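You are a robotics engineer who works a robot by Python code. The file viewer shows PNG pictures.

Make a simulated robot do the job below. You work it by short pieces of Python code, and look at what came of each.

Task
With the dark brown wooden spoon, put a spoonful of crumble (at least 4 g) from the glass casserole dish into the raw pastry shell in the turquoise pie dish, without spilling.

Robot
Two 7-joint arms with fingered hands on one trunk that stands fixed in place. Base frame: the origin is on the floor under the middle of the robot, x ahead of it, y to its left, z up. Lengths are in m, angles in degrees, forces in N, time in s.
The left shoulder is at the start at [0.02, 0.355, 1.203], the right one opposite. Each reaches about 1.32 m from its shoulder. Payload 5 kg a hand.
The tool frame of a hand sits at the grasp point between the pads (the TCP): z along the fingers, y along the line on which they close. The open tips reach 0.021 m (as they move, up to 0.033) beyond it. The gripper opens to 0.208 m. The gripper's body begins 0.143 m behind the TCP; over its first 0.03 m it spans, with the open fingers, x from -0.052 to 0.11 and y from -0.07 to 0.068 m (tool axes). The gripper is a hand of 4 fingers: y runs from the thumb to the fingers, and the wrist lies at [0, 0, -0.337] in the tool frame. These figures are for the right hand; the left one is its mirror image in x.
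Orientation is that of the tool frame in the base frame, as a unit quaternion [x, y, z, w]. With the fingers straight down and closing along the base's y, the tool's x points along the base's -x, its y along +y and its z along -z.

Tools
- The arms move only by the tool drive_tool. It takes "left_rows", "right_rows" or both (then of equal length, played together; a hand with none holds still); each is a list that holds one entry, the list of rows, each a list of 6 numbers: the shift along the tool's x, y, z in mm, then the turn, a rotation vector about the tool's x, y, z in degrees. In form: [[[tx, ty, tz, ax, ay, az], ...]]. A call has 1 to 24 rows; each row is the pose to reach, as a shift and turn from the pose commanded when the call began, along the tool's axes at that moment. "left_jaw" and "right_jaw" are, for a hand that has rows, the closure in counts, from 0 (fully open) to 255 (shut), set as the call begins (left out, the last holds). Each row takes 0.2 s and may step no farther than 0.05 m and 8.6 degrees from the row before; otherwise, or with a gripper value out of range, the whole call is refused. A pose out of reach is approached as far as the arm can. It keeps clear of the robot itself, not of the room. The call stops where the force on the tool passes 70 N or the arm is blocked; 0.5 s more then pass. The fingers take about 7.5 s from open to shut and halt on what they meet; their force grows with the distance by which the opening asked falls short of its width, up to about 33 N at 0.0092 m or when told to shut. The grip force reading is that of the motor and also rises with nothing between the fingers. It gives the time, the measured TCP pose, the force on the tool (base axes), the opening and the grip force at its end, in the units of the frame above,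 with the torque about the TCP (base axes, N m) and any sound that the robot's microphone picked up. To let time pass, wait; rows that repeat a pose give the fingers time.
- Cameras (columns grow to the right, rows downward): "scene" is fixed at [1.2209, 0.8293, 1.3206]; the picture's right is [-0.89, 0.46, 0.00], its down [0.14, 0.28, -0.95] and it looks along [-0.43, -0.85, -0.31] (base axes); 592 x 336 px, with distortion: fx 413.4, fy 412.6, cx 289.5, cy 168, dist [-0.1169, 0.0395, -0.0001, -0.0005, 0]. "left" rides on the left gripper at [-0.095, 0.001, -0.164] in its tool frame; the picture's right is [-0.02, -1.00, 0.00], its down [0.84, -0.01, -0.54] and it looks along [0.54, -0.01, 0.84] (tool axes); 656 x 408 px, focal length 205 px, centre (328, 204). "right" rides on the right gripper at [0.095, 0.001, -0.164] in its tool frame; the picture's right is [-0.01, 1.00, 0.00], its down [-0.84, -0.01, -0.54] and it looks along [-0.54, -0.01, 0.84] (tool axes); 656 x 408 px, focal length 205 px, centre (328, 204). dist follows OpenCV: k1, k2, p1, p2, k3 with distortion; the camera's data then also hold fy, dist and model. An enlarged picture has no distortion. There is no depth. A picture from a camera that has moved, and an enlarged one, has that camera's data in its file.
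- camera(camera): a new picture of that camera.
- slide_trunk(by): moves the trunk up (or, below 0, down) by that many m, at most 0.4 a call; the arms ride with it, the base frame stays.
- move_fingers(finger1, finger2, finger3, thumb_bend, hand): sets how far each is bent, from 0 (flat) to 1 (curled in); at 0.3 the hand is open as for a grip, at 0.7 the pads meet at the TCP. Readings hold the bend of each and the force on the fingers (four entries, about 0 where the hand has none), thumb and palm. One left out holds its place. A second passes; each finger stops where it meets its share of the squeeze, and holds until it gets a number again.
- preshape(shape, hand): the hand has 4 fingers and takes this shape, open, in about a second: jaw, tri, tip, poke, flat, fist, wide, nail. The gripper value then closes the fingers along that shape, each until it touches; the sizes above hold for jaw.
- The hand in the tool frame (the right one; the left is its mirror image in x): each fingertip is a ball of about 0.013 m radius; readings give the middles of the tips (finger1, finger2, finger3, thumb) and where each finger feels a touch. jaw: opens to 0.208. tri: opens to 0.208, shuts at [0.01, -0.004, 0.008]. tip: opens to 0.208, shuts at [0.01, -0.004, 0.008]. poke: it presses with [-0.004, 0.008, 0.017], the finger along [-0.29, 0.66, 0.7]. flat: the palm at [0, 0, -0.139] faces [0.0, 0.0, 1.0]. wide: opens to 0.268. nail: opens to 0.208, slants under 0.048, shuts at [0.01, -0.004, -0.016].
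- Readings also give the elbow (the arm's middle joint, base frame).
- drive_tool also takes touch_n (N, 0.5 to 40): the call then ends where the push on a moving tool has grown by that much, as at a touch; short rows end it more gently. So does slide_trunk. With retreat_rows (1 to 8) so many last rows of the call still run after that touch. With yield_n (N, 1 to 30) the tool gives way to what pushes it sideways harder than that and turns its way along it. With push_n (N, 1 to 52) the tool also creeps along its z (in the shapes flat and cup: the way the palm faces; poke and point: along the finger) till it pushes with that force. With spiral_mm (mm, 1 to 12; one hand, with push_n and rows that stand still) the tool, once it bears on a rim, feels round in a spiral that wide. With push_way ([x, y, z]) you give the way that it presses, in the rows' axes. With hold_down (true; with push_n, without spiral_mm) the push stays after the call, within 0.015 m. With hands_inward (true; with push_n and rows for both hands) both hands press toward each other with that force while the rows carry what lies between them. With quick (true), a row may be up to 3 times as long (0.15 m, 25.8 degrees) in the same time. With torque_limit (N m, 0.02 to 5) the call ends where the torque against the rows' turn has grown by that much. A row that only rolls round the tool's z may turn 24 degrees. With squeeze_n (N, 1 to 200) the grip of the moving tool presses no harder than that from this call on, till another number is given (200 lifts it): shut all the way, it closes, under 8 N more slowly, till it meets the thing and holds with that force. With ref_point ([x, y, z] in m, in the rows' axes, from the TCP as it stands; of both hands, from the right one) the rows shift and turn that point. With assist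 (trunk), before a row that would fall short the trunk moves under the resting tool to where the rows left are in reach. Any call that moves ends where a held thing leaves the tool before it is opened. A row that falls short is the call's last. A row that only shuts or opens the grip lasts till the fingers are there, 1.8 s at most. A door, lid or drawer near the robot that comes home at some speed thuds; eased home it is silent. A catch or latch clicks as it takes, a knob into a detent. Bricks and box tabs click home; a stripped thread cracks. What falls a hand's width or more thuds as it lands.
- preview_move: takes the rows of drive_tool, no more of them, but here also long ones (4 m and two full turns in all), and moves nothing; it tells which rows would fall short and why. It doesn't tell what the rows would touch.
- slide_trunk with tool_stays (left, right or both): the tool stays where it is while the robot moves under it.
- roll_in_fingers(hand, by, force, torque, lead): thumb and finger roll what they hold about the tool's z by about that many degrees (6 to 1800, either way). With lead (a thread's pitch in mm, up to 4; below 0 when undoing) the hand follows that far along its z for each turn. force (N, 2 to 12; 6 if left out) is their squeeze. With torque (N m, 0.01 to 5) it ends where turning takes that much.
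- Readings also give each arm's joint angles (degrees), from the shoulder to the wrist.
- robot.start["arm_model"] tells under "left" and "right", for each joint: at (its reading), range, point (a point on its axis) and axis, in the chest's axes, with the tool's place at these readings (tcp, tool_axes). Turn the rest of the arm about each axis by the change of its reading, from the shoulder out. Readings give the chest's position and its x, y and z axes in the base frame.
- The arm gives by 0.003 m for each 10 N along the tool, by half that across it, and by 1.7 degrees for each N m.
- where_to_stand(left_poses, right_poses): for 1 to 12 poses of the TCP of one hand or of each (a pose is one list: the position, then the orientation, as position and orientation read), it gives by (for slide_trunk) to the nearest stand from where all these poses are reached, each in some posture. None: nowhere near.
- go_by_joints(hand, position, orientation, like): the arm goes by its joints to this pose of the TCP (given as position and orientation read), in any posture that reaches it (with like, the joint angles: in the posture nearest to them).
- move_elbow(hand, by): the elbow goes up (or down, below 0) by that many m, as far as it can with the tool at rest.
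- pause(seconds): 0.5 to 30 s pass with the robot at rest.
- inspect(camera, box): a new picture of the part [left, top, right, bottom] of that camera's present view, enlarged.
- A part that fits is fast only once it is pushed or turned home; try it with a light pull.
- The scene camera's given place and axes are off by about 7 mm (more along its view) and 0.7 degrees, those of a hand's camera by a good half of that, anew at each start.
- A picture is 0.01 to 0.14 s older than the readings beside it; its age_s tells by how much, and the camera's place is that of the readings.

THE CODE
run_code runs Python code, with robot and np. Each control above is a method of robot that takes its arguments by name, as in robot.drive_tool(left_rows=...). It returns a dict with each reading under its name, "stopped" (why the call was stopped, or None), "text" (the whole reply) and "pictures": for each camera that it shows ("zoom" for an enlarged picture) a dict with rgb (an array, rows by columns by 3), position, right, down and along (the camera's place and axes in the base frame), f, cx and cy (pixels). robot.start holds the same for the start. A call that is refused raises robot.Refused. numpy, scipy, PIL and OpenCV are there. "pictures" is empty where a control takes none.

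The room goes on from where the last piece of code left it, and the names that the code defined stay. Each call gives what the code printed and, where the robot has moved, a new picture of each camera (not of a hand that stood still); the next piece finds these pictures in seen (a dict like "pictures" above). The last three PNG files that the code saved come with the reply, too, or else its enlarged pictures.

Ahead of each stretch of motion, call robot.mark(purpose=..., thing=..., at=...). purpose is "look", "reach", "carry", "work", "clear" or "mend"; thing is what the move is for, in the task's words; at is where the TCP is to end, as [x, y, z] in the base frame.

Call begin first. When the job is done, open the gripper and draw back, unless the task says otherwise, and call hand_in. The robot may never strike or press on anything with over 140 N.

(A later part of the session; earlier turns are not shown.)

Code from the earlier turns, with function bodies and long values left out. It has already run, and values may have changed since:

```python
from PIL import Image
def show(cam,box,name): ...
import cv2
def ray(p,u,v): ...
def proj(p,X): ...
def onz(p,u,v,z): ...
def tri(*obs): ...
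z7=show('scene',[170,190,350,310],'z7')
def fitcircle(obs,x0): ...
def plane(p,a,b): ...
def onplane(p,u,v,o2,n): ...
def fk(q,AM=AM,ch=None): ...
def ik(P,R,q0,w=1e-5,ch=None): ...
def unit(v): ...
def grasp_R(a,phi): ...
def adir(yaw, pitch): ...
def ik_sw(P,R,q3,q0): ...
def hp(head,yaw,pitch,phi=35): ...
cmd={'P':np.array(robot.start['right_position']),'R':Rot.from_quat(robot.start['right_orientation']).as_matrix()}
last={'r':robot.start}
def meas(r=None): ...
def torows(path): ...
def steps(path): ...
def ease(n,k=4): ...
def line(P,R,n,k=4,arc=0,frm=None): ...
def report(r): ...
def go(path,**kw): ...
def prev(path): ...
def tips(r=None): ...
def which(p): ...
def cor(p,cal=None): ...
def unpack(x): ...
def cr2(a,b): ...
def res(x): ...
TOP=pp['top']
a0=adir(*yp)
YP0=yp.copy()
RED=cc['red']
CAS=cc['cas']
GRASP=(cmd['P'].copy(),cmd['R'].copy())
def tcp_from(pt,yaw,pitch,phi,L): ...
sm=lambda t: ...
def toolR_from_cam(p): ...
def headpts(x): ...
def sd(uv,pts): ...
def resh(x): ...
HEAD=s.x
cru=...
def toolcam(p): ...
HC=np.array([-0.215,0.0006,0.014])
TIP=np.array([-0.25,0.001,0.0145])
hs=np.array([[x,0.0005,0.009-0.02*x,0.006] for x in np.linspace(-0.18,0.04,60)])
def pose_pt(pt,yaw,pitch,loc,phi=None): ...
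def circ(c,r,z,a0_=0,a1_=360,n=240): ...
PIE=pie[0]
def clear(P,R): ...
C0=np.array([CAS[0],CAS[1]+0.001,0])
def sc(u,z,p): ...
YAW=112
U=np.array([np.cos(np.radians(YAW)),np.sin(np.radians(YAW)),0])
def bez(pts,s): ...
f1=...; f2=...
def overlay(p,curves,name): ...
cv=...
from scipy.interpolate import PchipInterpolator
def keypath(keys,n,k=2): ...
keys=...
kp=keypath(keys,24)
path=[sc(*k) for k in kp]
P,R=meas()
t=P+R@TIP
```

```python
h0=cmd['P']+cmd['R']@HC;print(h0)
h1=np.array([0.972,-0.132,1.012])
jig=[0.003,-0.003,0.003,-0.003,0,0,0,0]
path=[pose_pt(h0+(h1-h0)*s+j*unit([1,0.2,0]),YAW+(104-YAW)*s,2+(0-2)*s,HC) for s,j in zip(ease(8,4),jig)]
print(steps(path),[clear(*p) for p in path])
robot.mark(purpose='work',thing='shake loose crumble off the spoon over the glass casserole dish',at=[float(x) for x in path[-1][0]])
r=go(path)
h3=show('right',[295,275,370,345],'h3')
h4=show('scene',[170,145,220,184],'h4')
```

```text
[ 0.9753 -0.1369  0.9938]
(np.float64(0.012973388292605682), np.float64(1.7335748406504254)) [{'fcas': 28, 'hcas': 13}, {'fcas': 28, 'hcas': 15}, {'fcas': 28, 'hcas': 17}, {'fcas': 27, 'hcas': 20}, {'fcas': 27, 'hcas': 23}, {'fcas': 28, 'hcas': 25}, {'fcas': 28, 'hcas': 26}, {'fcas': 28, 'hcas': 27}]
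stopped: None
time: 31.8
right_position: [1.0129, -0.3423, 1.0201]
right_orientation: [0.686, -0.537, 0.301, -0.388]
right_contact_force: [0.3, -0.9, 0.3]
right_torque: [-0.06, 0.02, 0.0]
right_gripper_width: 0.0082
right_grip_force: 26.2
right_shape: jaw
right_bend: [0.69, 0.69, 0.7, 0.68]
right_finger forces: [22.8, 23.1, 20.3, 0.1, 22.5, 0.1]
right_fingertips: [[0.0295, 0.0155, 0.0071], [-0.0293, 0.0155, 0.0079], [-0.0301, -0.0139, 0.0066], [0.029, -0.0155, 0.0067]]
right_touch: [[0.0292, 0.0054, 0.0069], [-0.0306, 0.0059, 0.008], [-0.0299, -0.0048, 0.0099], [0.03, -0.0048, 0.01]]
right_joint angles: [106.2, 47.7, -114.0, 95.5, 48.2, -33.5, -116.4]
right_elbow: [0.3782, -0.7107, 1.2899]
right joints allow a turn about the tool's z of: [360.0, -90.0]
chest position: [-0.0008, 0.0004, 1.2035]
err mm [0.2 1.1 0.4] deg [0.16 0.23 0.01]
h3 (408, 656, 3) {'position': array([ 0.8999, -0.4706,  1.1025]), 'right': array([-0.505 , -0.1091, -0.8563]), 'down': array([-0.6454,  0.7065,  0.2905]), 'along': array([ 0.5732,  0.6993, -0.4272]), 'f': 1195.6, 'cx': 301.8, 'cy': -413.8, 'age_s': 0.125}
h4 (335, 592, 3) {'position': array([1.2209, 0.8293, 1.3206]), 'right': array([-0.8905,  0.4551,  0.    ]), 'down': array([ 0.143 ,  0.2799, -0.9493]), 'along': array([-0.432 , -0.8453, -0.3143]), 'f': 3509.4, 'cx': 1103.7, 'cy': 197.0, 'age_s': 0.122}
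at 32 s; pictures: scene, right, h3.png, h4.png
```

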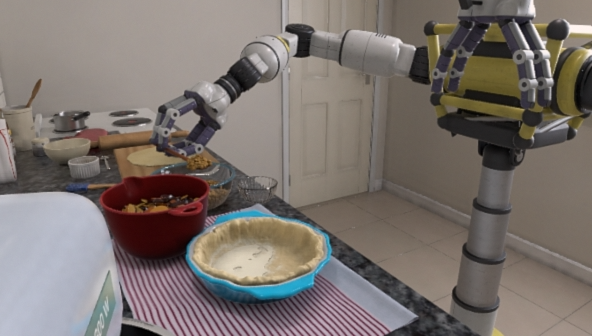

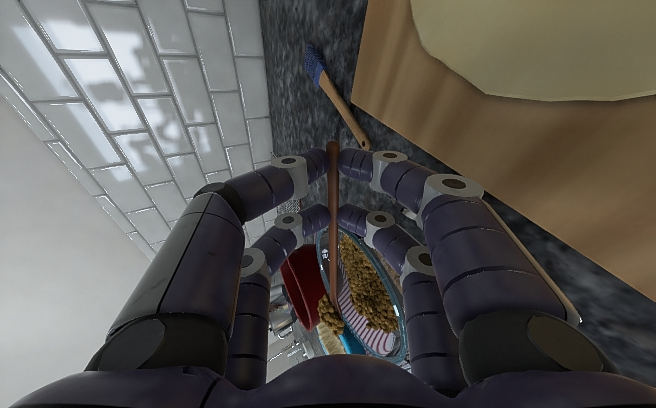

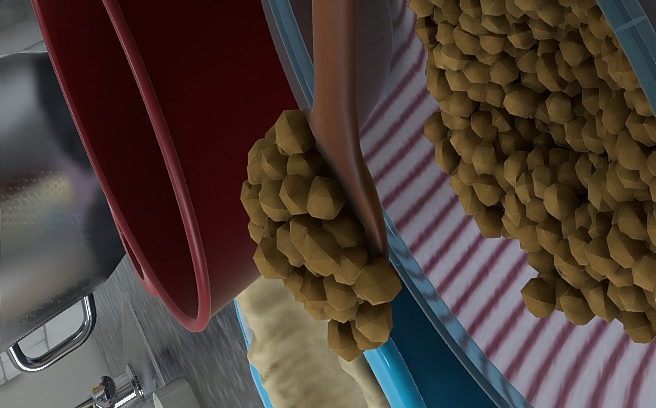

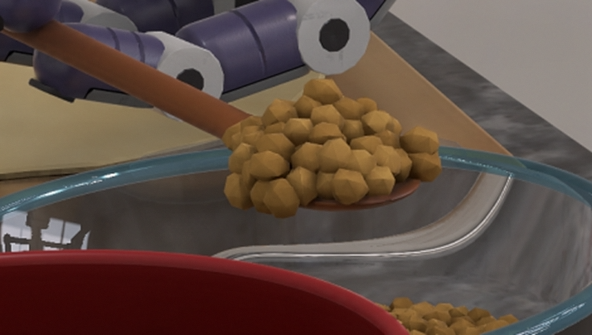

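```python
h2=np.array([0.957,0.212,1.012])
N=22;ss=[sm(i/N) for i in range(1,N+1)]
carry=[pose_pt(bez([h1,h1+[-0.015,0.07,0.04],h2+[-0.005,-0.1,0.02],h2],s),104+(88-104)*sm(s/0.8),0+3*sm((s-0.8)/0.2),HC) for s in ss]
print(steps(carry));print([clear(*p) for p in carry]);prev(carry)
t2=carry[-1][0]+carry[-1][1]@TIP;t4=np.array([0.962,0.222,0.955])
pour=[pose_pt(t2+(t4-t2)*np.array([s,s,sm(s/0.75)]),88+(114-88)*sm((s-0.2)/0.8),3+(68-3)*s,TIP,31) for s in ease(22,3)]
print([clear(*p) for p in pour])
qq=np.array(last['r']['right_joint angles'])
for p in carry[3::6]+pour[::3]:
    qq,e=ik(*p,qq);print(p[0],np.round(qq),round(e,4))
prev(carry[1::2]+pour[1::2])
```

```text
(np.float64(0.027796526443275453), np.float64(2.0013134750663903))
[{'fcas': 27, 'hcas': 28}, {'fcas': 25, 'hcas': 30}, {'fcas': 23}, {'fcas': 20}, {'fcas': 19}, {'fcas': 20}, {'fcas': 21}, {'fcas': 23}, {'fcas': 24, 'bred': 27}, {'fcas': 24, 'bred': 21}, {'fcas': 24, 'bred': 17}, {'fcas': 22, 'bred': 17}, {'fcas': 20, 'bred': 21}, {'fcas': 18, 'bred': 29}, {'fcas': 15}, {'fcas': 12}, {'fcas': 15}, {'fcas': 19}, {'fcas': 23}, {'fcas': 26}, {'fcas': 28}, {'fcas': 28}]
every row is in reach
right fingertips at the last pose, as now bent (base frame): [[0.934, -0.031, 1.016], [0.937, 0.026, 1.012], [0.951, 0.027, 1.037], [0.95, -0.031, 1.041]]
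[{}, {}, {}, {}, {}, {}, {}, {}, {}, {}, {}, {}, {}, {}, {}, {}, {}, {}, {}, {}, {}, {}]
[ 1.007  -0.3233  1.0289] [ 106.   47. -113.   97.   47.  -36. -114.] 0.0
[ 0.9654 -0.2126  1.0428] [ 106.   37. -110.  103.   40.  -56.  -96.] 0.0
[ 0.9361 -0.0635  1.0306] [ 104.   19. -107.   99.   40.  -73.  -84.] 0.0
[ 0.9378 -0.0018  1.031 ] [ 104.   11. -107.   93.   42.  -75.  -85.] 0.0
[ 0.9379 -0.0017  1.0343] [ 104.   11. -107.   92.   43.  -76.  -86.] 0.0
[0.9386 0.0012 1.0649] [ 107.    8. -108.   89.   47.  -79.  -93.] 0.0
[0.9435 0.0113 1.0928] [ 110.    3. -110.   85.   50.  -82. -102.] 0.0
[0.9625 0.0282 1.1145] [ 112.    0. -112.   81.   50.  -80. -113.] 0.0
[0.9836 0.0534 1.1346] [ 113.   -2. -114.   78.   49.  -75. -123.] 0.0
[0.9958 0.0852 1.1578] [ 115.   -4. -117.   76.   46.  -71. -132.] 0.0
[0.9935 0.1194 1.1802] [ 117.   -7. -119.   75.   44.  -70. -138.] 0.0
[0.9861 0.1387 1.1899] [ 117.  -10. -121.   74.   43.  -71. -141.] 0.0
every row is in reach
right fingertips at the last pose, as now bent (base frame): [[0.995, 0.115, 1.21], [0.987, 0.134, 1.156], [0.99, 0.161, 1.165], [0.999, 0.143, 1.22]]
at 32 s; pictures: scene
```

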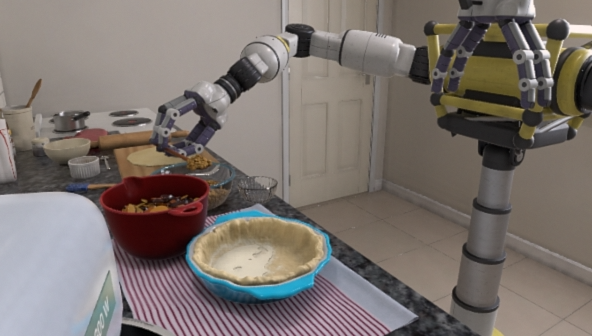

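```python
carry=[pose_pt(bez([h1,h1+[-0.04,0.07,0.043],h2+[-0.03,-0.1,0.033],h2],s),104+(88-104)*sm(s/0.8),0+3*sm((s-0.8)/0.2),HC) for s in ss]
cl=[clear(*p) for p in carry];print(steps(carry),cl)
txt=robot.preview_move(right_rows=[torows(carry)])['text'];print(txt)
if txt.startswith('every row') and min(min(c.values(),default=30) for c in cl)>=15:
    robot.mark(purpose='carry',thing='spoonful of crumble to the raw pastry shell',at=[float(x) for x in carry[-1][0]])
    r=go(carry)
    i3=show('right',[260,235,410,365],'i3')
    i4=show('scene',[170,160,350,310],'i4')
```

```text
(np.float64(0.02768569810818077), np.float64(2.0013134750663903)) [{'fcas': 27, 'hcas': 28}, {'fcas': 25, 'hcas': 30}, {'fcas': 23}, {'fcas': 21}, {'fcas': 21}, {'fcas': 22}, {'fcas': 24}, {'fcas': 27}, {'fcas': 29}, {'fcas': 30}, {'fcas': 30}, {'fcas': 29}, {'fcas': 27}, {'fcas': 24}, {'fcas': 21}, {'fcas': 19}, {'fcas': 20}, {'fcas': 22}, {'fcas': 25}, {'fcas': 27}, {'fcas': 28}, {'fcas': 28}]
every row is in reach
right fingertips at the last pose, as now bent (base frame): [[0.934, -0.031, 1.016], [0.937, 0.026, 1.012], [0.951, 0.027, 1.037], [0.95, -0.031, 1.041]]
stopped: None
time: 36.4
right_position: [0.9363, -0.0021, 1.0299]
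right_orientation: [-0.613, 0.619, -0.369, 0.324]
right_contact_force: [0.8, 0.3, -1.0]
right_torque: [-0.07, 0.02, -0.03]
right_gripper_width: 0.0082
right_grip_force: 26.4
right_shape: jaw
right_bend: [0.69, 0.69, 0.7, 0.68]
right_finger forces: [22.8, 23.0, 20.2, 0.1, 22.5, 0.0]
right_fingertips: [[0.0295, 0.0155, 0.0071], [-0.0293, 0.0155, 0.0079], [-0.0301, -0.0139, 0.0066], [0.029, -0.0155, 0.0067]]
right_touch: [[0.0292, 0.0062, 0.0072], [-0.0295, 0.0067, 0.0079], [-0.0293, -0.0046, 0.0095], [0.0293, -0.0058, 0.009]]
right_joint angles: [103.6, 11.5, -106.5, 92.7, 42.2, -75.7, -85.5]
right_elbow: [0.5156, -0.4214, 1.3121]
right joints allow a turn about the tool's z of: [310.0, -110.0]
chest position: [0.0006, 0.001, 1.2015]
err mm [-1.5 -0.3 -1.1] deg [ 0.07  0.23 -0.23]
i3 (408, 656, 3) {'position': array([ 0.7936, -0.0872,  1.118 ]), 'right': array([-0.5184, -0.0095, -0.8551]), 'down': array([-0.4228,  0.872 ,  0.2466]), 'along': array([ 0.7433,  0.4893, -0.456 ]), 'f': 643.8, 'cx': 306.0, 'cy': -97.3, 'age_s': 0.11}
i4 (335, 592, 3) {'position': array([1.2209, 0.8293, 1.3206]), 'right': array([-0.8905,  0.4551,  0.    ]), 'down': array([ 0.143 ,  0.2799, -0.9493]), 'along': array([-0.432 , -0.8453, -0.3143]), 'f': 900.2, 'cx': 361.9, 'cy': 17.5, 'age_s': 0.108}
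at 36 s; pictures: scene, right, i3.png, i4.png
```

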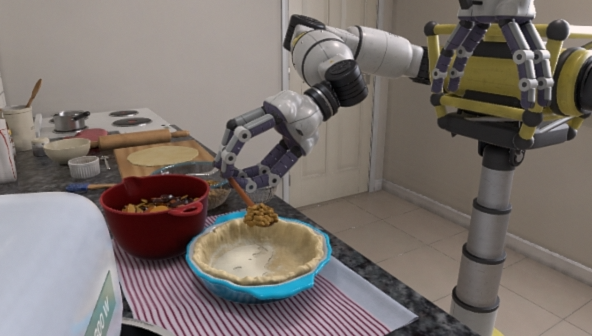

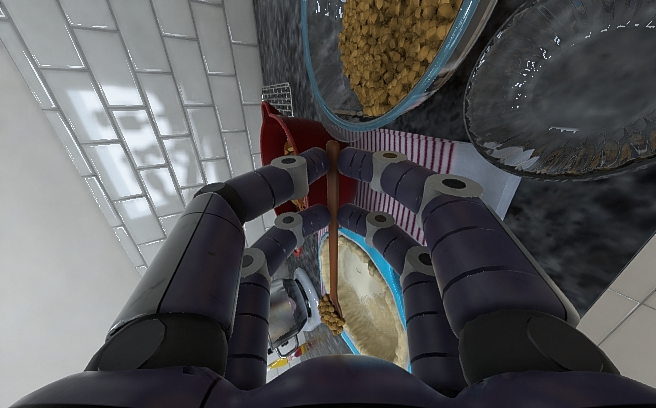

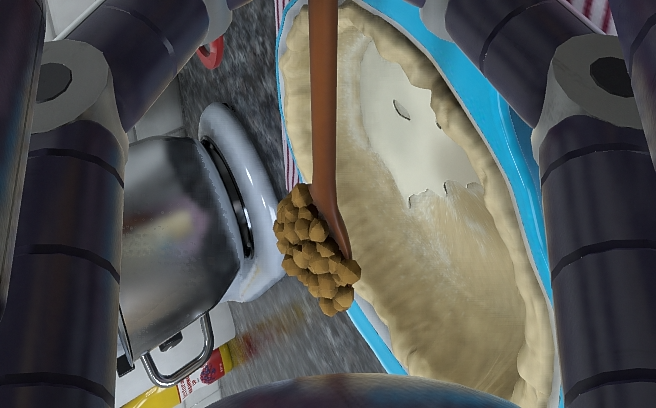

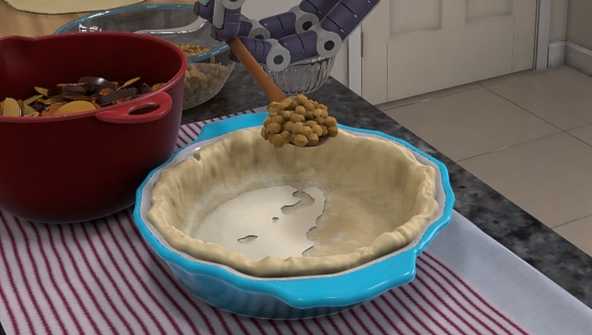

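```python
print('floor mark',tri((cor(i3),402,109),(cor(i4),247,239)))
pie2=fitcircle([(cor(z7),[(117,180),(130,135),(200,92),(290,75),(400,88),(460,123),(470,180),(430,218),(350,248),(270,253),(190,236),(140,210)]),(cor(i3),[(290,60),(300,150),(370,290),(410,350),(535,340),(510,240),(470,140),(425,70),(370,20)])],list(PIE))
print(pie2)
```

```text
floor mark (array([1.0048, 0.2151, 0.9252]), [0.0007, 0.0007])
(array([0.9695, 0.226 , 0.9656, 0.1068]), array([  2.7,   4.9,   5.1,   5.8,   7.5,  11.1,  11.5,   5.9,   3.4,
         0.8,  -3.2,  -2.1,  -5.4,  -2.1, -11.4,  -5.8,  -5.7, -10.9,
        -1.1,   4.1,   2.9]))
at 36 s; pictures: none, as the robot has not moved
```

```python
t2=cmd['P']+cmd['R']@TIP;t4=np.array([0.967,0.218,0.958])
pour=[pose_pt(t2+(t4-t2)*np.array([s,sm(s/0.8),sm(s/0.6)]),88+(114-88)*sm((s-0.25)/0.75),3+(68-3)*s,TIP,31) for s in ease(22,3)]
cl=[clear(*p) for p in pour];print(steps(pour),cl)
txt=robot.preview_move(right_rows=[torows(pour)])['text'];print(txt)
if txt.startswith('every row') and min(min(c.values(),default=30) for c in cl)>=15:
    robot.mark(purpose='work',thing='tip the crumble into the raw pastry shell',at=[float(x) for x in pour[-1][0]])
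    r=go(pour)
    j3=show('right',[260,235,410,365],'j3')
    j4=show('scene',[170,180,350,310],'j4')
```

```text
(np.float64(0.015343759474456493), np.float64(4.287702404257912)) [{}, {}, {}, {}, {}, {}, {}, {}, {}, {}, {}, {}, {}, {}, {}, {}, {}, {}, {}, {}, {}, {}]
every row is in reach
right fingertips at the last pose, as now bent (base frame): [[1.0, 0.11, 1.213], [0.992, 0.13, 1.159], [0.995, 0.157, 1.168], [1.004, 0.139, 1.223]]
stopped: None
time: 41.4
right_position: [0.99, 0.133, 1.1918]
right_orientation: [0.757, -0.164, 0.628, -0.077]
right_contact_force: [0.4, 0.2, -0.4]
right_torque: [0.0, -0.03, 0.02]
right_gripper_width: 0.0081
right_grip_force: 26.0
right_shape: jaw
right_bend: [0.69, 0.69, 0.7, 0.68]
right_finger forces: [22.0, 23.2, 20.8, 0.1, 21.3, 0.0]
right_fingertips: [[0.0295, 0.0151, 0.0078], [-0.0293, 0.0155, 0.0079], [-0.0301, -0.0139, 0.0066], [0.0286, -0.0146, 0.0078]]
right_touch: [[0.0289, 0.007, 0.0073], [-0.0286, 0.006, 0.0078], [-0.0296, -0.005, 0.0098], [0.0286, -0.0046, 0.0087]]
right_joint angles: [117.0, -9.5, -120.3, 74.1, 43.0, -70.9, -141.5]
right_elbow: [0.4724, -0.2392, 1.416]
right joints allow a turn about the tool's z of: [340.0, -30.0]
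chest position: [0.0006, -0.0003, 1.2038]
err mm [-1.1 -1.7 -1.1] deg [ 0.14  0.38 -0.13]
j3 (408, 656, 3) {'position': array([0.8448, 0.1149, 1.3115]), 'right': array([-0.1535, -0.9291, -0.3365]), 'down': array([-0.6546,  0.3507, -0.6698]), 'along': array([ 0.7403,  0.1174, -0.662 ]), 'f': 643.8, 'cx': 306.0, 'cy': -97.3, 'age_s': 0.112}
j4 (335, 592, 3) {'position': array([1.2209, 0.8293, 1.3206]), 'right': array([-0.8905,  0.4551,  0.    ]), 'down': array([ 0.143 ,  0.2799, -0.9493]), 'along': array([-0.432 , -0.8453, -0.3143]), 'f': 1035.8, 'cx': 371.9, 'cy': -30.2, 'age_s': 0.11}
at 41 s; pictures: scene, right, j3.png, j4.png
```

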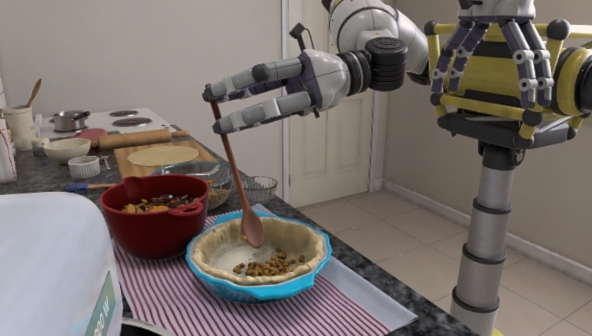

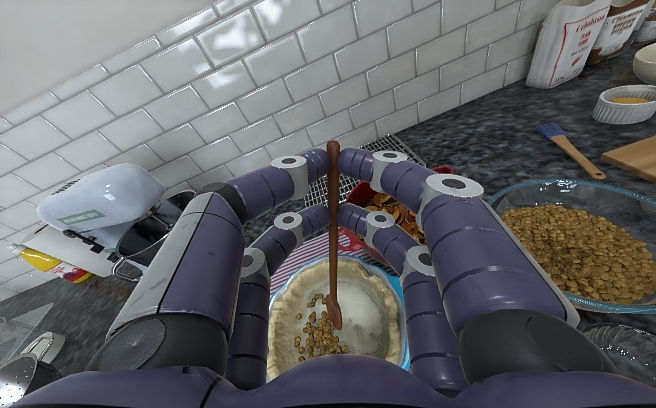

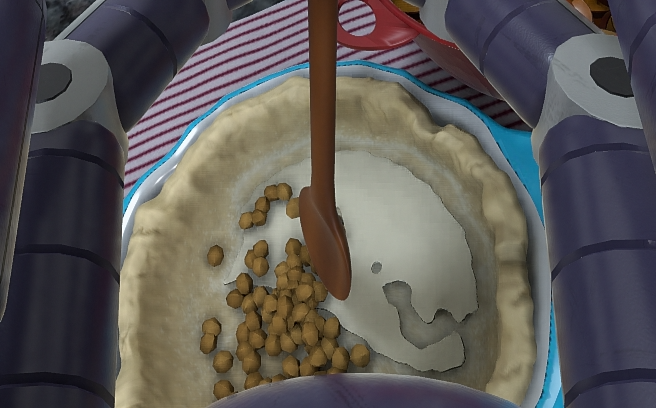

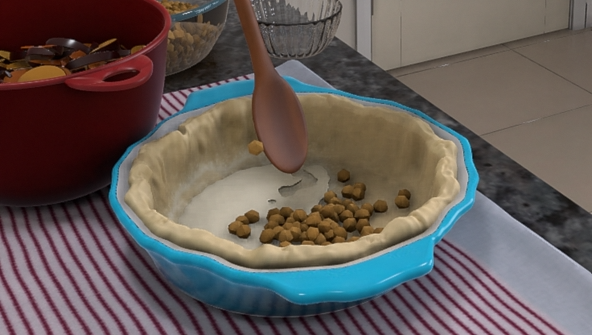

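```python
k3=show('right',[295,275,370,345],'k3')
k4=show('scene',[225,205,315,285],'k4')
```

```text
k3 (408, 656, 3) {'position': array([0.8448, 0.1149, 1.3115]), 'right': array([-0.1535, -0.9291, -0.3365]), 'down': array([-0.6546,  0.3507, -0.6698]), 'along': array([ 0.7403,  0.1174, -0.662 ]), 'f': 1195.6, 'cx': 301.8, 'cy': -413.8, 'age_s': 0.112}
k4 (335, 592, 3) {'position': array([1.2209, 0.8293, 1.3206]), 'right': array([-0.8905,  0.4551,  0.    ]), 'down': array([ 0.143 ,  0.2799, -0.9493]), 'along': array([-0.432 , -0.8453, -0.3143]), 'f': 1697.2, 'cx': 376.8, 'cy': -152.4, 'age_s': 0.11}
at 41 s; pictures: k3.png, k4.png
```

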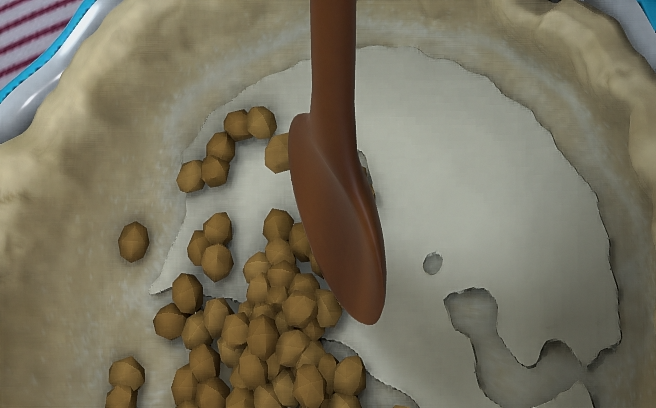

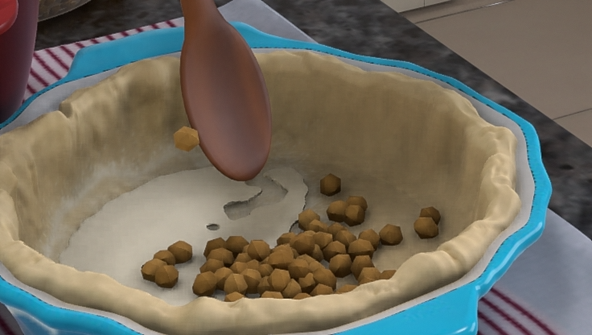

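```python
print(tri((cor(k3),283,153),(cor(k4),186,138)))
P0,R0=cmd['P'].copy(),cmd['R'].copy()
up=np.array([-0.024,0,0.028]);dn=np.array([0.002,0,-0.003])
path=[(P0+d,R0) for d in(up,dn,up,dn,up)]
robot.mark(purpose='work',thing='shake the last crumb off the spoon into the raw pastry shell',at=[float(x) for x in path[-1][0]])
r=go(path,quick=True)
k3=show('right',[295,275,370,345],'k3')
k4=show('scene',[215,185,325,285],'k4')
```

```text
(array([0.9916, 0.2203, 0.9842]), [0.0017, 0.0017])
stopped: None
time: 43.0
right_position: [0.9702, 0.1372, 1.217]
right_orientation: [0.756, -0.16, 0.63, -0.076]
right_contact_force: [1.7, 0.0, -1.1]
right_torque: [-0.03, -0.14, -0.02]
right_gripper_width: 0.0081
right_grip_force: 26.4
right_shape: jaw
right_bend: [0.69, 0.69, 0.7, 0.68]
right_finger forces: [22.0, 23.2, 20.9, 0.0, 21.3, 0.0]
right_fingertips: [[0.0286, 0.0163, 0.0076], [-0.0293, 0.0155, 0.0079], [-0.0301, -0.0139, 0.0066], [0.0286, -0.0146, 0.0078]]
right_touch: [[0.0299, 0.0059, 0.0072], [-0.0286, 0.0061, 0.007], [-0.0292, -0.0046, 0.0101], [0.0302, -0.0053, 0.0088]]
right_joint angles: [119.9, -8.8, -119.1, 77.5, 44.6, -72.6, -141.5]
right_elbow: [0.4616, -0.2482, 1.4329]
right joints allow a turn about the tool's z of: [330.0, -30.0]
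chest position: [0.003, 0.0009, 1.2027]
err mm [ 3.1  2.5 -3.9] deg [-0.26  0.11  0.1 ]
k3 (408, 656, 3) {'position': array([0.8204, 0.1155, 1.3391]), 'right': array([-0.1462, -0.9311, -0.3342]), 'down': array([-0.6519,  0.3448, -0.6754]), 'along': array([ 0.7441,  0.1191, -0.6574]), 'f': 1195.6, 'cx': 301.8, 'cy': -413.8, 'age_s': 0.126}
k4 (335, 592, 3) {'position': array([1.2209, 0.8293, 1.3206]), 'right': array([-0.8905,  0.4551,  0.    ]), 'down': array([ 0.143 ,  0.2799, -0.9493]), 'along': array([-0.432 , -0.8453, -0.3143]), 'f': 1360.2, 'cx': 361.1, 'cy': -56.3, 'age_s': 0.114}
at 43 s; pictures: scene, right, k3.png, k4.png
```

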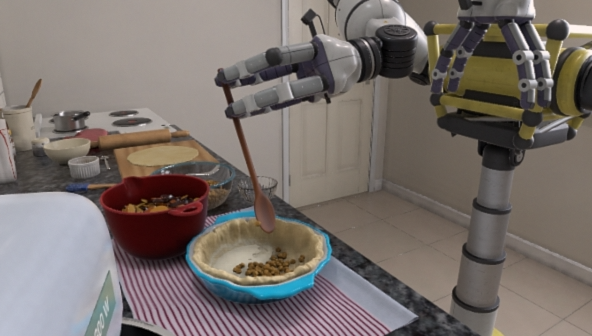

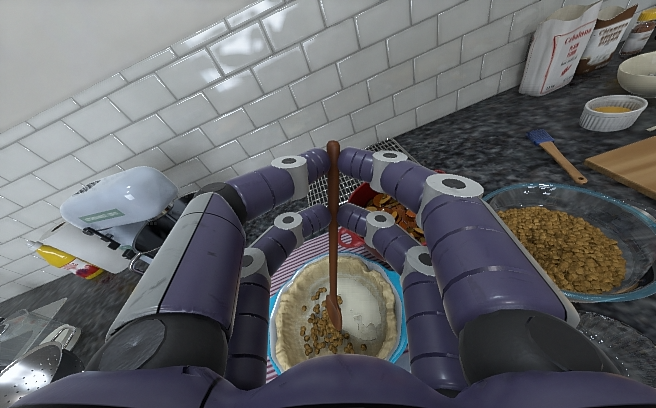

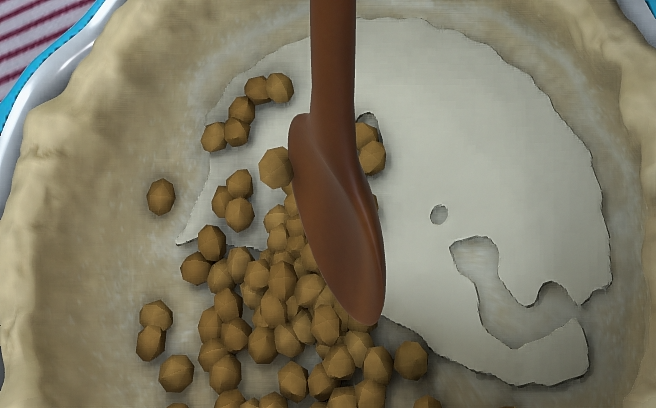

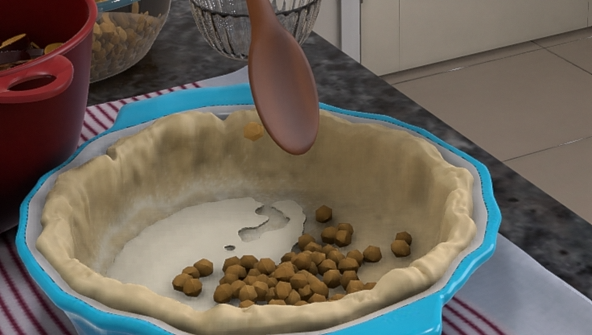

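```python
Xr=TOP-0.102*a0;Uw=unit([-a0[0],-a0[1],0])
def rb(w,z,p,phi=37): return pose_pt([*(Xr+w*Uw)[:2],z],YP0[0],p,TIP,phi)
t0=cmd['P']+cmd['R']@TIP;t3=np.array([*(Xr+0.058*Uw)[:2],1.016])
path=[pose_pt(bez([t0,t0+[0.0,-0.01,0.115],t3+[-0.01,0.01,0.085],t3],s),114+(YP0[0]-114)*s,68+(49-68)*s,TIP,31+6*s) for s in ease(15,4)]
cl=[clear(*p) for p in path];print(t0,t3,steps(path),cl)
txt=robot.preview_move(right_rows=[torows(path)])['text'];print(txt)
if txt.startswith('every row') and min(min(c.values(),default=30) for c in cl)>=15:
    robot.mark(purpose='carry',thing='dark brown wooden spoon back to the red bowl',at=[float(x) for x in rb(0.145,0.937,35.5)[0]])
    r=go(path)
    l3=show('right',[260,235,410,365],'l3')
    l4=show('scene',[90,135,230,235],'l4')
    l5=show('scene',[170,190,350,310],'l5')
```

```text
[0.943 0.218 0.986] [1.1239 0.0095 1.016 ] (np.float64(0.04133814361569689), np.float64(1.7027692259804077)) [{}, {}, {}, {}, {}, {}, {}, {}, {}, {}, {}, {}, {}, {}, {'bred': 29}]
every row is in reach
right fingertips at the last pose, as now bent (base frame): [[1.208, -0.16, 1.221], [1.188, -0.126, 1.178], [1.193, -0.102, 1.193], [1.213, -0.135, 1.237]]
stopped: None
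time: 47.3
right_position: [1.1942, -0.1309, 1.2105]
right_orientation: [0.8, -0.241, 0.523, -0.167]
right_contact_force: [-0.4, -0.8, -0.9]
right_torque: [-0.03, -0.02, 0.0]
right_gripper_width: 0.0078
right_grip_force: 26.9
right_shape: jaw
right_bend: [0.69, 0.69, 0.7, 0.68]
right_finger forces: [21.9, 23.2, 20.9, 0.0, 21.2, 0.0]
right_fingertips: [[0.0298, 0.0155, 0.0084], [-0.0293, 0.0155, 0.0079], [-0.0301, -0.0139, 0.0066], [0.0286, -0.0146, 0.0078]]
right_touch: [[0.0288, 0.0059, 0.0057], [-0.0287, 0.0057, 0.0082], [-0.0284, -0.0051, 0.0097], [0.0296, -0.005, 0.0088]]
right_joint angles: [110.3, 9.8, -114.6, 55.0, 58.9, -41.9, -166.2]
right_elbow: [0.5011, -0.4077, 1.3621]
right joints allow a turn about the tool's z of: [360.0, -10.0]
chest position: [0.0003, 0.0006, 1.2037]
err mm [-0.   0.2 -0.4] deg [-0.27  0.12  0.11]
l3 (408, 656, 3) {'position': array([ 1.0772, -0.188 ,  1.3463]), 'right': array([-0.2193, -0.8188, -0.5306]), 'down': array([-0.774 ,  0.4771, -0.4163]), 'along': array([ 0.5941,  0.3193, -0.7383]), 'f': 643.8, 'cx': 306.0, 'cy': -97.3, 'age_s': 0.101}
l4 (335, 592, 3) {'position': array([1.2209, 0.8293, 1.3206]), 'right': array([-0.8905,  0.4551,  0.    ]), 'down': array([ 0.143 ,  0.2799, -0.9493]), 'along': array([-0.432 , -0.8453, -0.3143]), 'f': 1341.3, 'cx': 725.7, 'cy': 110.2, 'age_s': 0.099}
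l5 (335, 592, 3) {'position': array([1.2209, 0.8293, 1.3206]), 'right': array([-0.8905,  0.4551,  0.    ]), 'down': array([ 0.143 ,  0.2799, -0.9493]), 'along': array([-0.432 , -0.8453, -0.3143]), 'f': 1120.1, 'cx': 378.1, 'cy': -59.9, 'age_s': 0.099}
at 47 s; pictures: scene, right, l3.png, l4.png, l5.png
```

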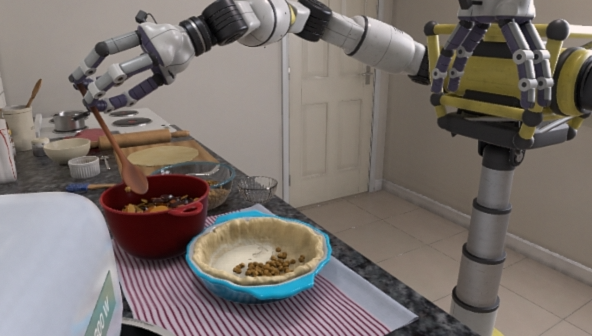

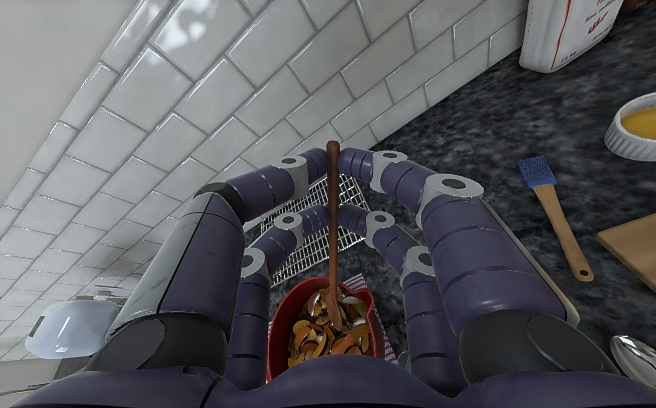

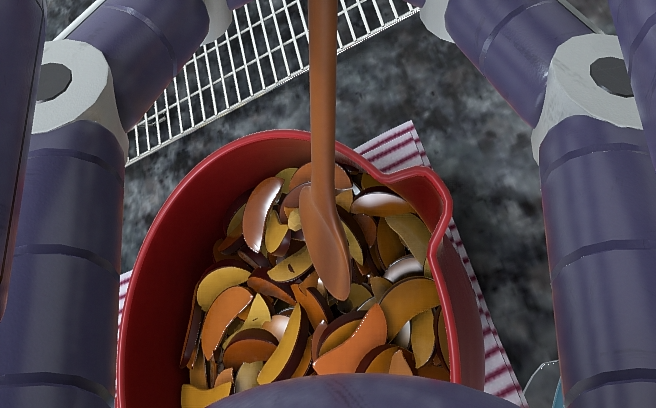

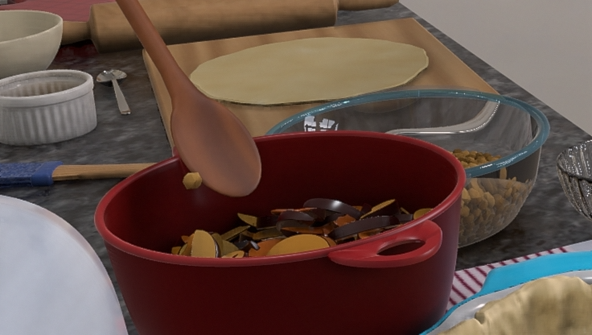

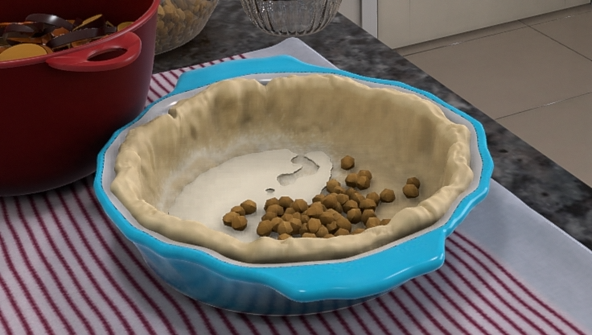

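```python
kp=keypath([(0.058,1.016,49),(0.08,0.99,44.5),(0.105,0.966,39.5),(0.143,0.938,35)],22,3)
path=[rb(*k) for k in kp];cl=[clear(*p) for p in path];print(steps(path),cl)
txt=robot.preview_move(right_rows=[torows(path)])['text'];print(txt)
print('orig',clear(*GRASP))
if txt.startswith('every row') and min(min(c.values(),default=30) for c in cl)>=1:
    r=go(path,touch_n=3.5)
    P,R=meas();t=P+R@TIP;print('tip',t,(t-Xr)@Uw,np.degrees(np.arcsin(R[2,0])),clear(P,R))
    m3=show('right',[260,190,410,365],'m3')
    m4=show('scene',[70,115,230,235],'m4')
```

```text
(np.float64(0.0071522662682195325), np.float64(0.9111608887402852)) [{'bred': 29}, {'bred': 29}, {'bred': 28}, {'bred': 28}, {'hred': 30, 'bred': 29}, {'hred': 29, 'bred': 29}, {'hred': 27}, {'hred': 26}, {'hred': 24}, {'hred': 22}, {'hred': 21}, {'hred': 19}, {'hred': 17}, {'hred': 16}, {'hred': 14}, {'hred': 13}, {'hred': 11}, {'hred': 10}, {'hred': 9}, {'fred': 28, 'hred': 8}, {'fred': 24, 'hred': 7}, {'fred': 23, 'hred': 7}]
every row is in reach
right fingertips at the last pose, as now bent (base frame): [[1.187, -0.124, 1.092], [1.163, -0.083, 1.058], [1.17, -0.063, 1.078], [1.194, -0.104, 1.111]]
orig {'fred': 8, 'hred': 1}
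stopped: stopped in row 15 (right hand): the force on the tool changed by as much as was asked; the commanded pose now lies on the row's line, as far along as the tool got
time: 51.9
right_position: [1.1842, -0.1144, 1.1294]
right_orientation: [0.806, -0.292, 0.467, -0.216]
right_contact_force: [-0.1, 1.1, -0.1]
right_torque: [0.09, 0.02, -0.06]
right_gripper_width: 0.0079
right_grip_force: 26.4
right_shape: jaw
right_bend: [0.69, 0.7, 0.7, 0.69]
right_finger forces: [23.4, 23.7, 24.1, 0.1, 21.4, 0.0]
right_fingertips: [[0.0285, 0.0164, 0.0084], [-0.0291, 0.0151, 0.0074], [-0.0301, -0.0139, 0.0066], [0.0299, -0.0142, 0.0069]]
right_touch: [[0.0301, 0.0062, 0.0076], [-0.0289, 0.0057, 0.007], [-0.0298, -0.0061, 0.0092], [0.029, -0.0047, 0.0087]]
right_joint angles: [106.1, 11.3, -112.8, 56.7, 60.2, -39.9, -160.2]
right_elbow: [0.5085, -0.4216, 1.329]
right joints allow a turn about the tool's z of: [360.0, -10.0]
chest position: [0.0003, 0.0005, 1.2035]
stopped in row 15 (right hand): the force on the tool changed by as much as was asked; the commanded pose now lies on the row's line, as far along as the tool got
err mm [ 11.6 -19.9  40.2] deg [-3.35 -1.84 -0.36]
tip [1.0984 0.0541 0.9652] 0.10940217627139963 38.82049490926225 {'hred': 18}
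m3 (408, 656, 3) {'position': array([ 1.0784, -0.1935,  1.265 ]), 'right': array([-0.2731, -0.7254, -0.6317]), 'down': array([-0.8009,  0.5352, -0.2685]), 'along': array([ 0.5329,  0.4326, -0.7272]), 'f': 478.2, 'cx': 311.7, 'cy': 32.6, 'age_s': 0.123}
m4 (335, 592, 3) {'position': array([1.2209, 0.8293, 1.3206]), 'right': array([-0.8905,  0.4551,  0.    ]), 'down': array([ 0.143 ,  0.2799, -0.9493]), 'along': array([-0.432 , -0.8453, -0.3143]), 'f': 1112.0, 'cx': 681.5, 'cy': 147.6, 'age_s': 0.118}
at 52 s; pictures: scene, right, m3.png, m4.png
```

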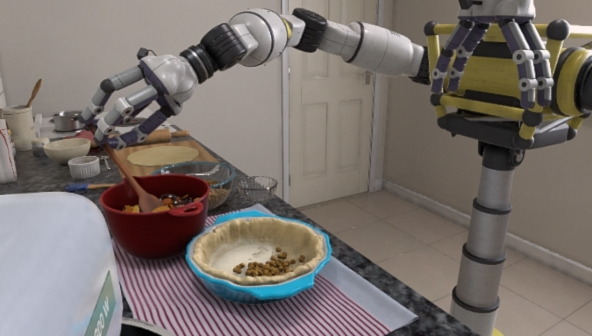

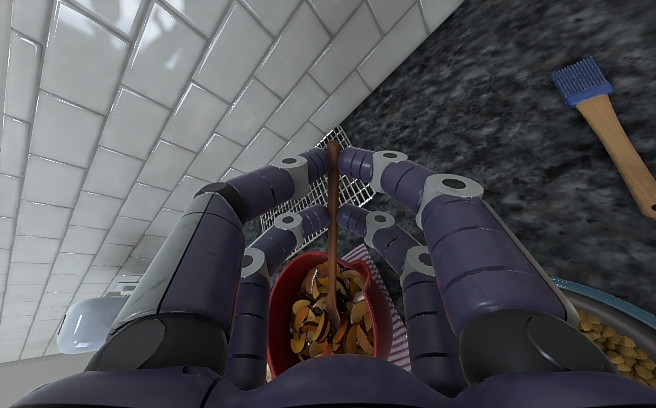

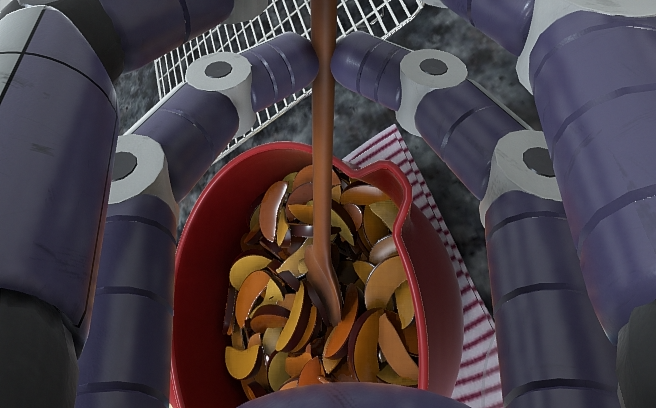

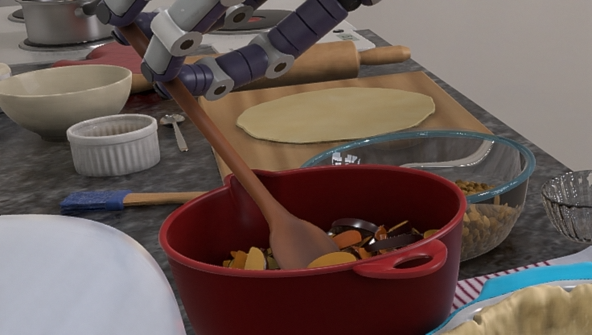

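```python
P,R=meas()
o2,n2=plane(cor(m3),(324,100),(321,235))
pts=[R.T@(onplane(cor(m4),*uv,o2,n2)-P) for uv in[(183,97),(225,152),(272,212)]];print(np.array(pts))
cv=[(P+headpts(HEAD)[0][::8]@R.T,(255,255,0)),(P+hs[::4,:3]@R.T,(255,255,0)),(circ(RED,RED[3],RED[2],n=90),(0,255,255))]
overlay(m3,cv,'o1');overlay(m4,cv,'o2')
n3=show('right',[295,265,375,355],'n3')
```

```text
[[-0.052   0.0004  0.0101]
 [-0.1088 -0.0006  0.0113]
 [-0.1695 -0.0018  0.0119]]
n3 (408, 656, 3) {'position': array([ 1.0784, -0.1937,  1.2652]), 'right': array([-0.2728, -0.7253, -0.632 ]), 'down': array([-0.8013,  0.5348, -0.2681]), 'along': array([ 0.5325,  0.4333, -0.7271]), 'f': 929.9, 'cx': 296.3, 'cy': -276.5, 'age_s': 0.102}
at 56 s; pictures: o1.png, o2.png, n3.png
```

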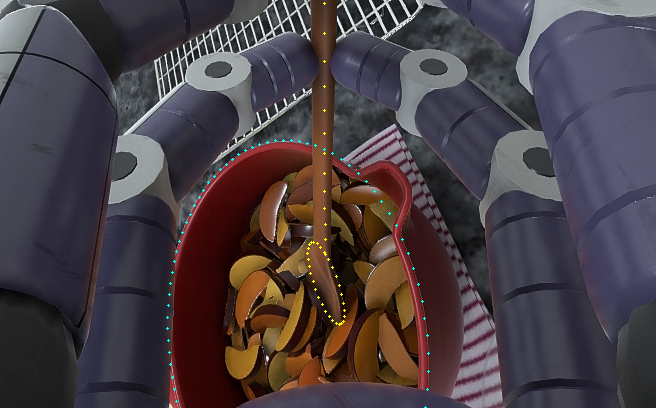

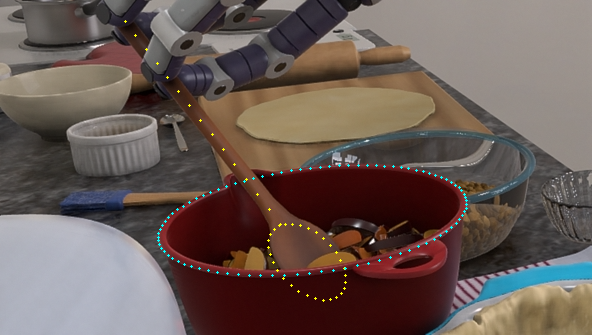

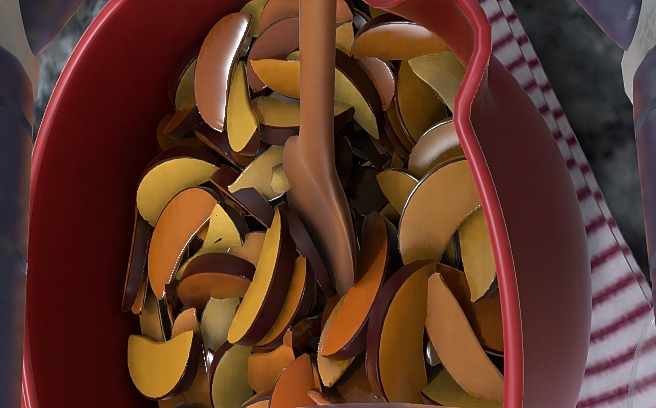

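```python
kp=keypath([(0.1094,0.9652,38.8),(0.13,0.958,33.6),(0.151,0.952,28.6)],14,2)
path=[rb(*k) for k in kp];cl=[clear(*p) for p in path];print(steps(path),cl)
txt=robot.preview_move(right_rows=[torows(path)])['text'];print(txt)
if txt.startswith('every row') and min(min(c.values(),default=30) for c in cl)>=1:
    robot.mark(purpose='carry',thing='dark brown wooden spoon back to the red bowl',at=[float(x) for x in path[-1][0]])
    r=go(path,touch_n=4.5)
    P,R=meas();t=P+R@TIP;print('tip',t,(t-Xr)@Uw,np.degrees(np.arcsin(R[2,0])),clear(P,R))
    m3=show('right',[260,190,410,365],'m3')
    m4=show('scene',[70,115,230,235],'m4')
```

```text
(np.float64(0.0041892655997170835), np.float64(0.8439569391130354)) [{'hred': 18}, {'hred': 17}, {'hred': 16}, {'hred': 15}, {'hred': 14}, {'hred': 13}, {'hred': 12}, {'hred': 11}, {'hred': 10}, {'hred': 8}, {'fred': 28, 'hred': 7}, {'fred': 25, 'hred': 6}, {'fred': 21, 'hred': 4}, {'fred': 20, 'hred': 4}]
every row is in reach
right fingertips at the last pose, as now bent (base frame): [[1.192, -0.132, 1.079], [1.165, -0.088, 1.052], [1.174, -0.07, 1.072], [1.201, -0.114, 1.1]]
stopped: stopped in row 9 (right hand): the force on the tool changed by as much as was asked; the commanded pose now lies on the row's line, as far along as the tool got
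time: 62.6
right_position: [1.1826, -0.1113, 1.1066]
right_orientation: [0.807, -0.313, 0.437, -0.244]
right_contact_force: [1.2, -0.7, 1.5]
right_torque: [-0.07, -0.16, -0.12]
right_gripper_width: 0.0081
right_grip_force: 25.9
right_shape: jaw
right_bend: [0.69, 0.69, 0.7, 0.68]
right_finger forces: [24.6, 23.0, 22.1, 0.1, 23.6, 0.0]
right_fingertips: [[0.0296, 0.0152, 0.0066], [-0.0291, 0.0151, 0.0074], [-0.0301, -0.0139, 0.0066], [0.0299, -0.0142, 0.0069]]
right_touch: [[0.0296, 0.0062, 0.0067], [-0.0295, 0.0055, 0.0065], [-0.0282, -0.0053, 0.0088], [0.0293, -0.0051, 0.009]]
right_joint angles: [104.3, 12.3, -110.8, 56.4, 63.1, -38.4, -160.7]
right_elbow: [0.5153, -0.4271, 1.3147]
right joints allow a turn about the tool's z of: [360.0, -10.0]
chest position: [0.0002, 0.0005, 1.2035]
stopped in row 9 (right hand): the force on the tool changed by as much as was asked; the commanded pose now lies on the row's line, as far along as the tool got
err mm [  6.1 -10.2  26.6] deg [-4.17 -2.68 -0.04]
tip [1.0893 0.0694 0.9605] 0.12721822188068416 33.55430570583935 {'hred': 12}
m3 (408, 656, 3) {'position': array([ 1.0809, -0.2016,  1.2388]), 'right': array([-0.3001, -0.6738, -0.6754]), 'down': array([-0.8133,  0.5506, -0.188 ]), 'along': array([ 0.4985,  0.4928, -0.7132]), 'f': 478.2, 'cx': 311.7, 'cy': 32.6, 'age_s': 0.121}
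m4 (335, 592, 3) {'position': array([1.2209, 0.8293, 1.3206]), 'right': array([-0.8905,  0.4551,  0.    ]), 'down': array([ 0.143 ,  0.2799, -0.9493]), 'along': array([-0.432 , -0.8453, -0.3143]), 'f': 1112.0, 'cx': 681.5, 'cy': 147.6, 'age_s': 0.109}
at 63 s; pictures: scene, right, m3.png, m4.png
```

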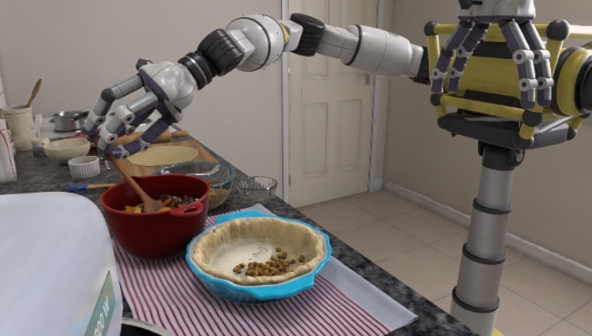

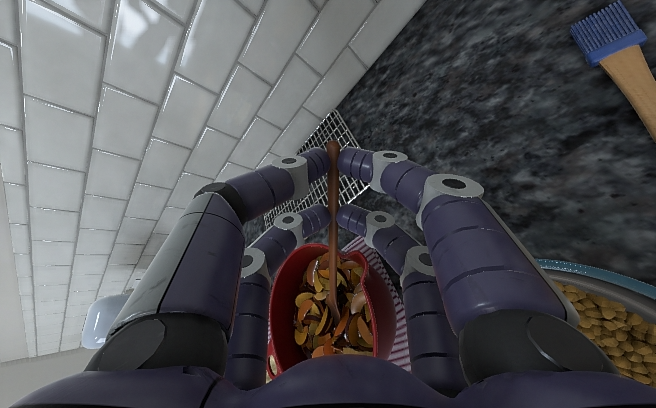

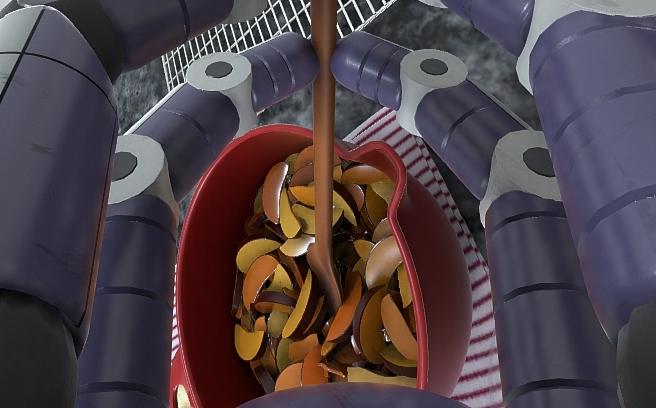

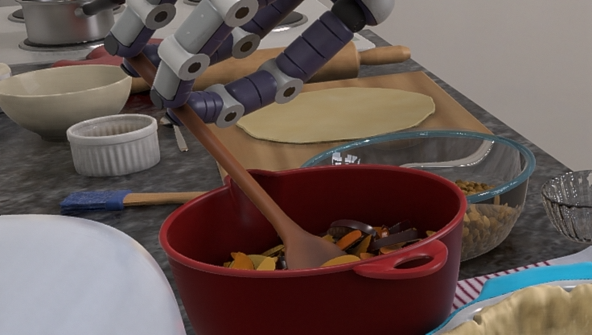

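```python
kp=keypath([(0.1272,0.9605,33.55),(0.139,0.9595,29.8),(0.151,0.957,26.5)],12,2)
Hh=np.cross([0,0,1],Uw);wig=[1,3,1,-2,-3,-1,2,3,1,-1,0,0]
path=[(lambda p:(p[0]+Hh*w*0.001,p[1]))(rb(*k)) for k,w in zip(kp,wig)];cl=[clear(*p) for p in path];print(steps(path),cl)
txt=robot.preview_move(right_rows=[torows(path)])['text'];print(txt)
if txt.startswith('every row') and min(min(c.values(),default=30) for c in cl)>=1:
    robot.mark(purpose='carry',thing='dark brown wooden spoon back to the red bowl',at=[float(x) for x in path[-1][0]])
    r=go(path,touch_n=5.5)
    P,R=meas();t=P+R@TIP;print('tip',t,(t-Xr)@Uw,np.degrees(np.arcsin(R[2,0])),clear(P,R))
    m3=show('right',[260,190,410,365],'m3')
    m4=show('scene',[70,115,230,235],'m4')
```

```text
(np.float64(0.0041772670662705135), np.float64(0.7409686209363873)) [{'hred': 12}, {'hred': 11}, {'hred': 10}, {'hred': 10}, {'hred': 9}, {'hred': 8}, {'hred': 7}, {'fred': 30, 'hred': 6}, {'fred': 27, 'hred': 4}, {'fred': 24, 'hred': 3}, {'fred': 22, 'hred': 2}, {'fred': 21, 'hred': 2}]
every row is in reach
right fingertips at the last pose, as now bent (base frame): [[1.192, -0.134, 1.075], [1.165, -0.089, 1.05], [1.175, -0.071, 1.071], [1.202, -0.117, 1.096]]
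stopped: None
time: 70.0
right_position: [1.1784, -0.105, 1.0782]
right_orientation: [0.808, -0.342, 0.39, -0.278]
right_contact_force: [1.7, -2.9, 1.1]
right_torque: [0.07, -0.01, -0.08]
right_gripper_width: 0.0081
right_grip_force: 25.9
right_shape: jaw
right_bend: [0.69, 0.69, 0.7, 0.69]
right_finger forces: [25.4, 22.3, 23.4, 0.1, 23.0, 0.0]
right_fingertips: [[0.0296, 0.0152, 0.0066], [-0.0288, 0.015, 0.0081], [-0.0301, -0.0139, 0.0066], [0.0299, -0.0142, 0.0069]]
right_touch: [[0.0305, 0.0057, 0.0079], [-0.028, 0.0056, 0.0075], [-0.0294, -0.0059, 0.0088], [0.0304, -0.0049, 0.0089]]
right_joint angles: [101.8, 13.1, -107.7, 55.2, 68.8, -37.1, -163.1]
right_elbow: [0.5159, -0.4354, 1.2959]
right joints allow a turn about the tool's z of: [360.0, -10.0]
chest position: [0.0003, 0.0004, 1.2035]
err mm [-0.4 -0.   1.1] deg [0.3  0.22 0.33]
tip [1.0746 0.0896 0.9595] 0.15201983232075766 26.131643148640745 {'fred': 22, 'hred': 3}
m3 (408, 656, 3) {'position': array([ 1.0869, -0.2094,  1.2064]), 'right': array([-0.3449, -0.598 , -0.7234]), 'down': array([-0.8261,  0.5594, -0.0686]), 'along': array([ 0.4457,  0.574 , -0.687 ]), 'f': 478.2, 'cx': 311.7, 'cy': 32.6, 'age_s': 0.121}
m4 (335, 592, 3) {'position': array([1.2209, 0.8293, 1.3206]), 'right': array([-0.8905,  0.4551,  0.    ]), 'down': array([ 0.143 ,  0.2799, -0.9493]), 'along': array([-0.432 , -0.8453, -0.3143]), 'f': 1112.0, 'cx': 681.5, 'cy': 147.6, 'age_s': 0.119}
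at 70 s; pictures: scene, right, m3.png, m4.png
```

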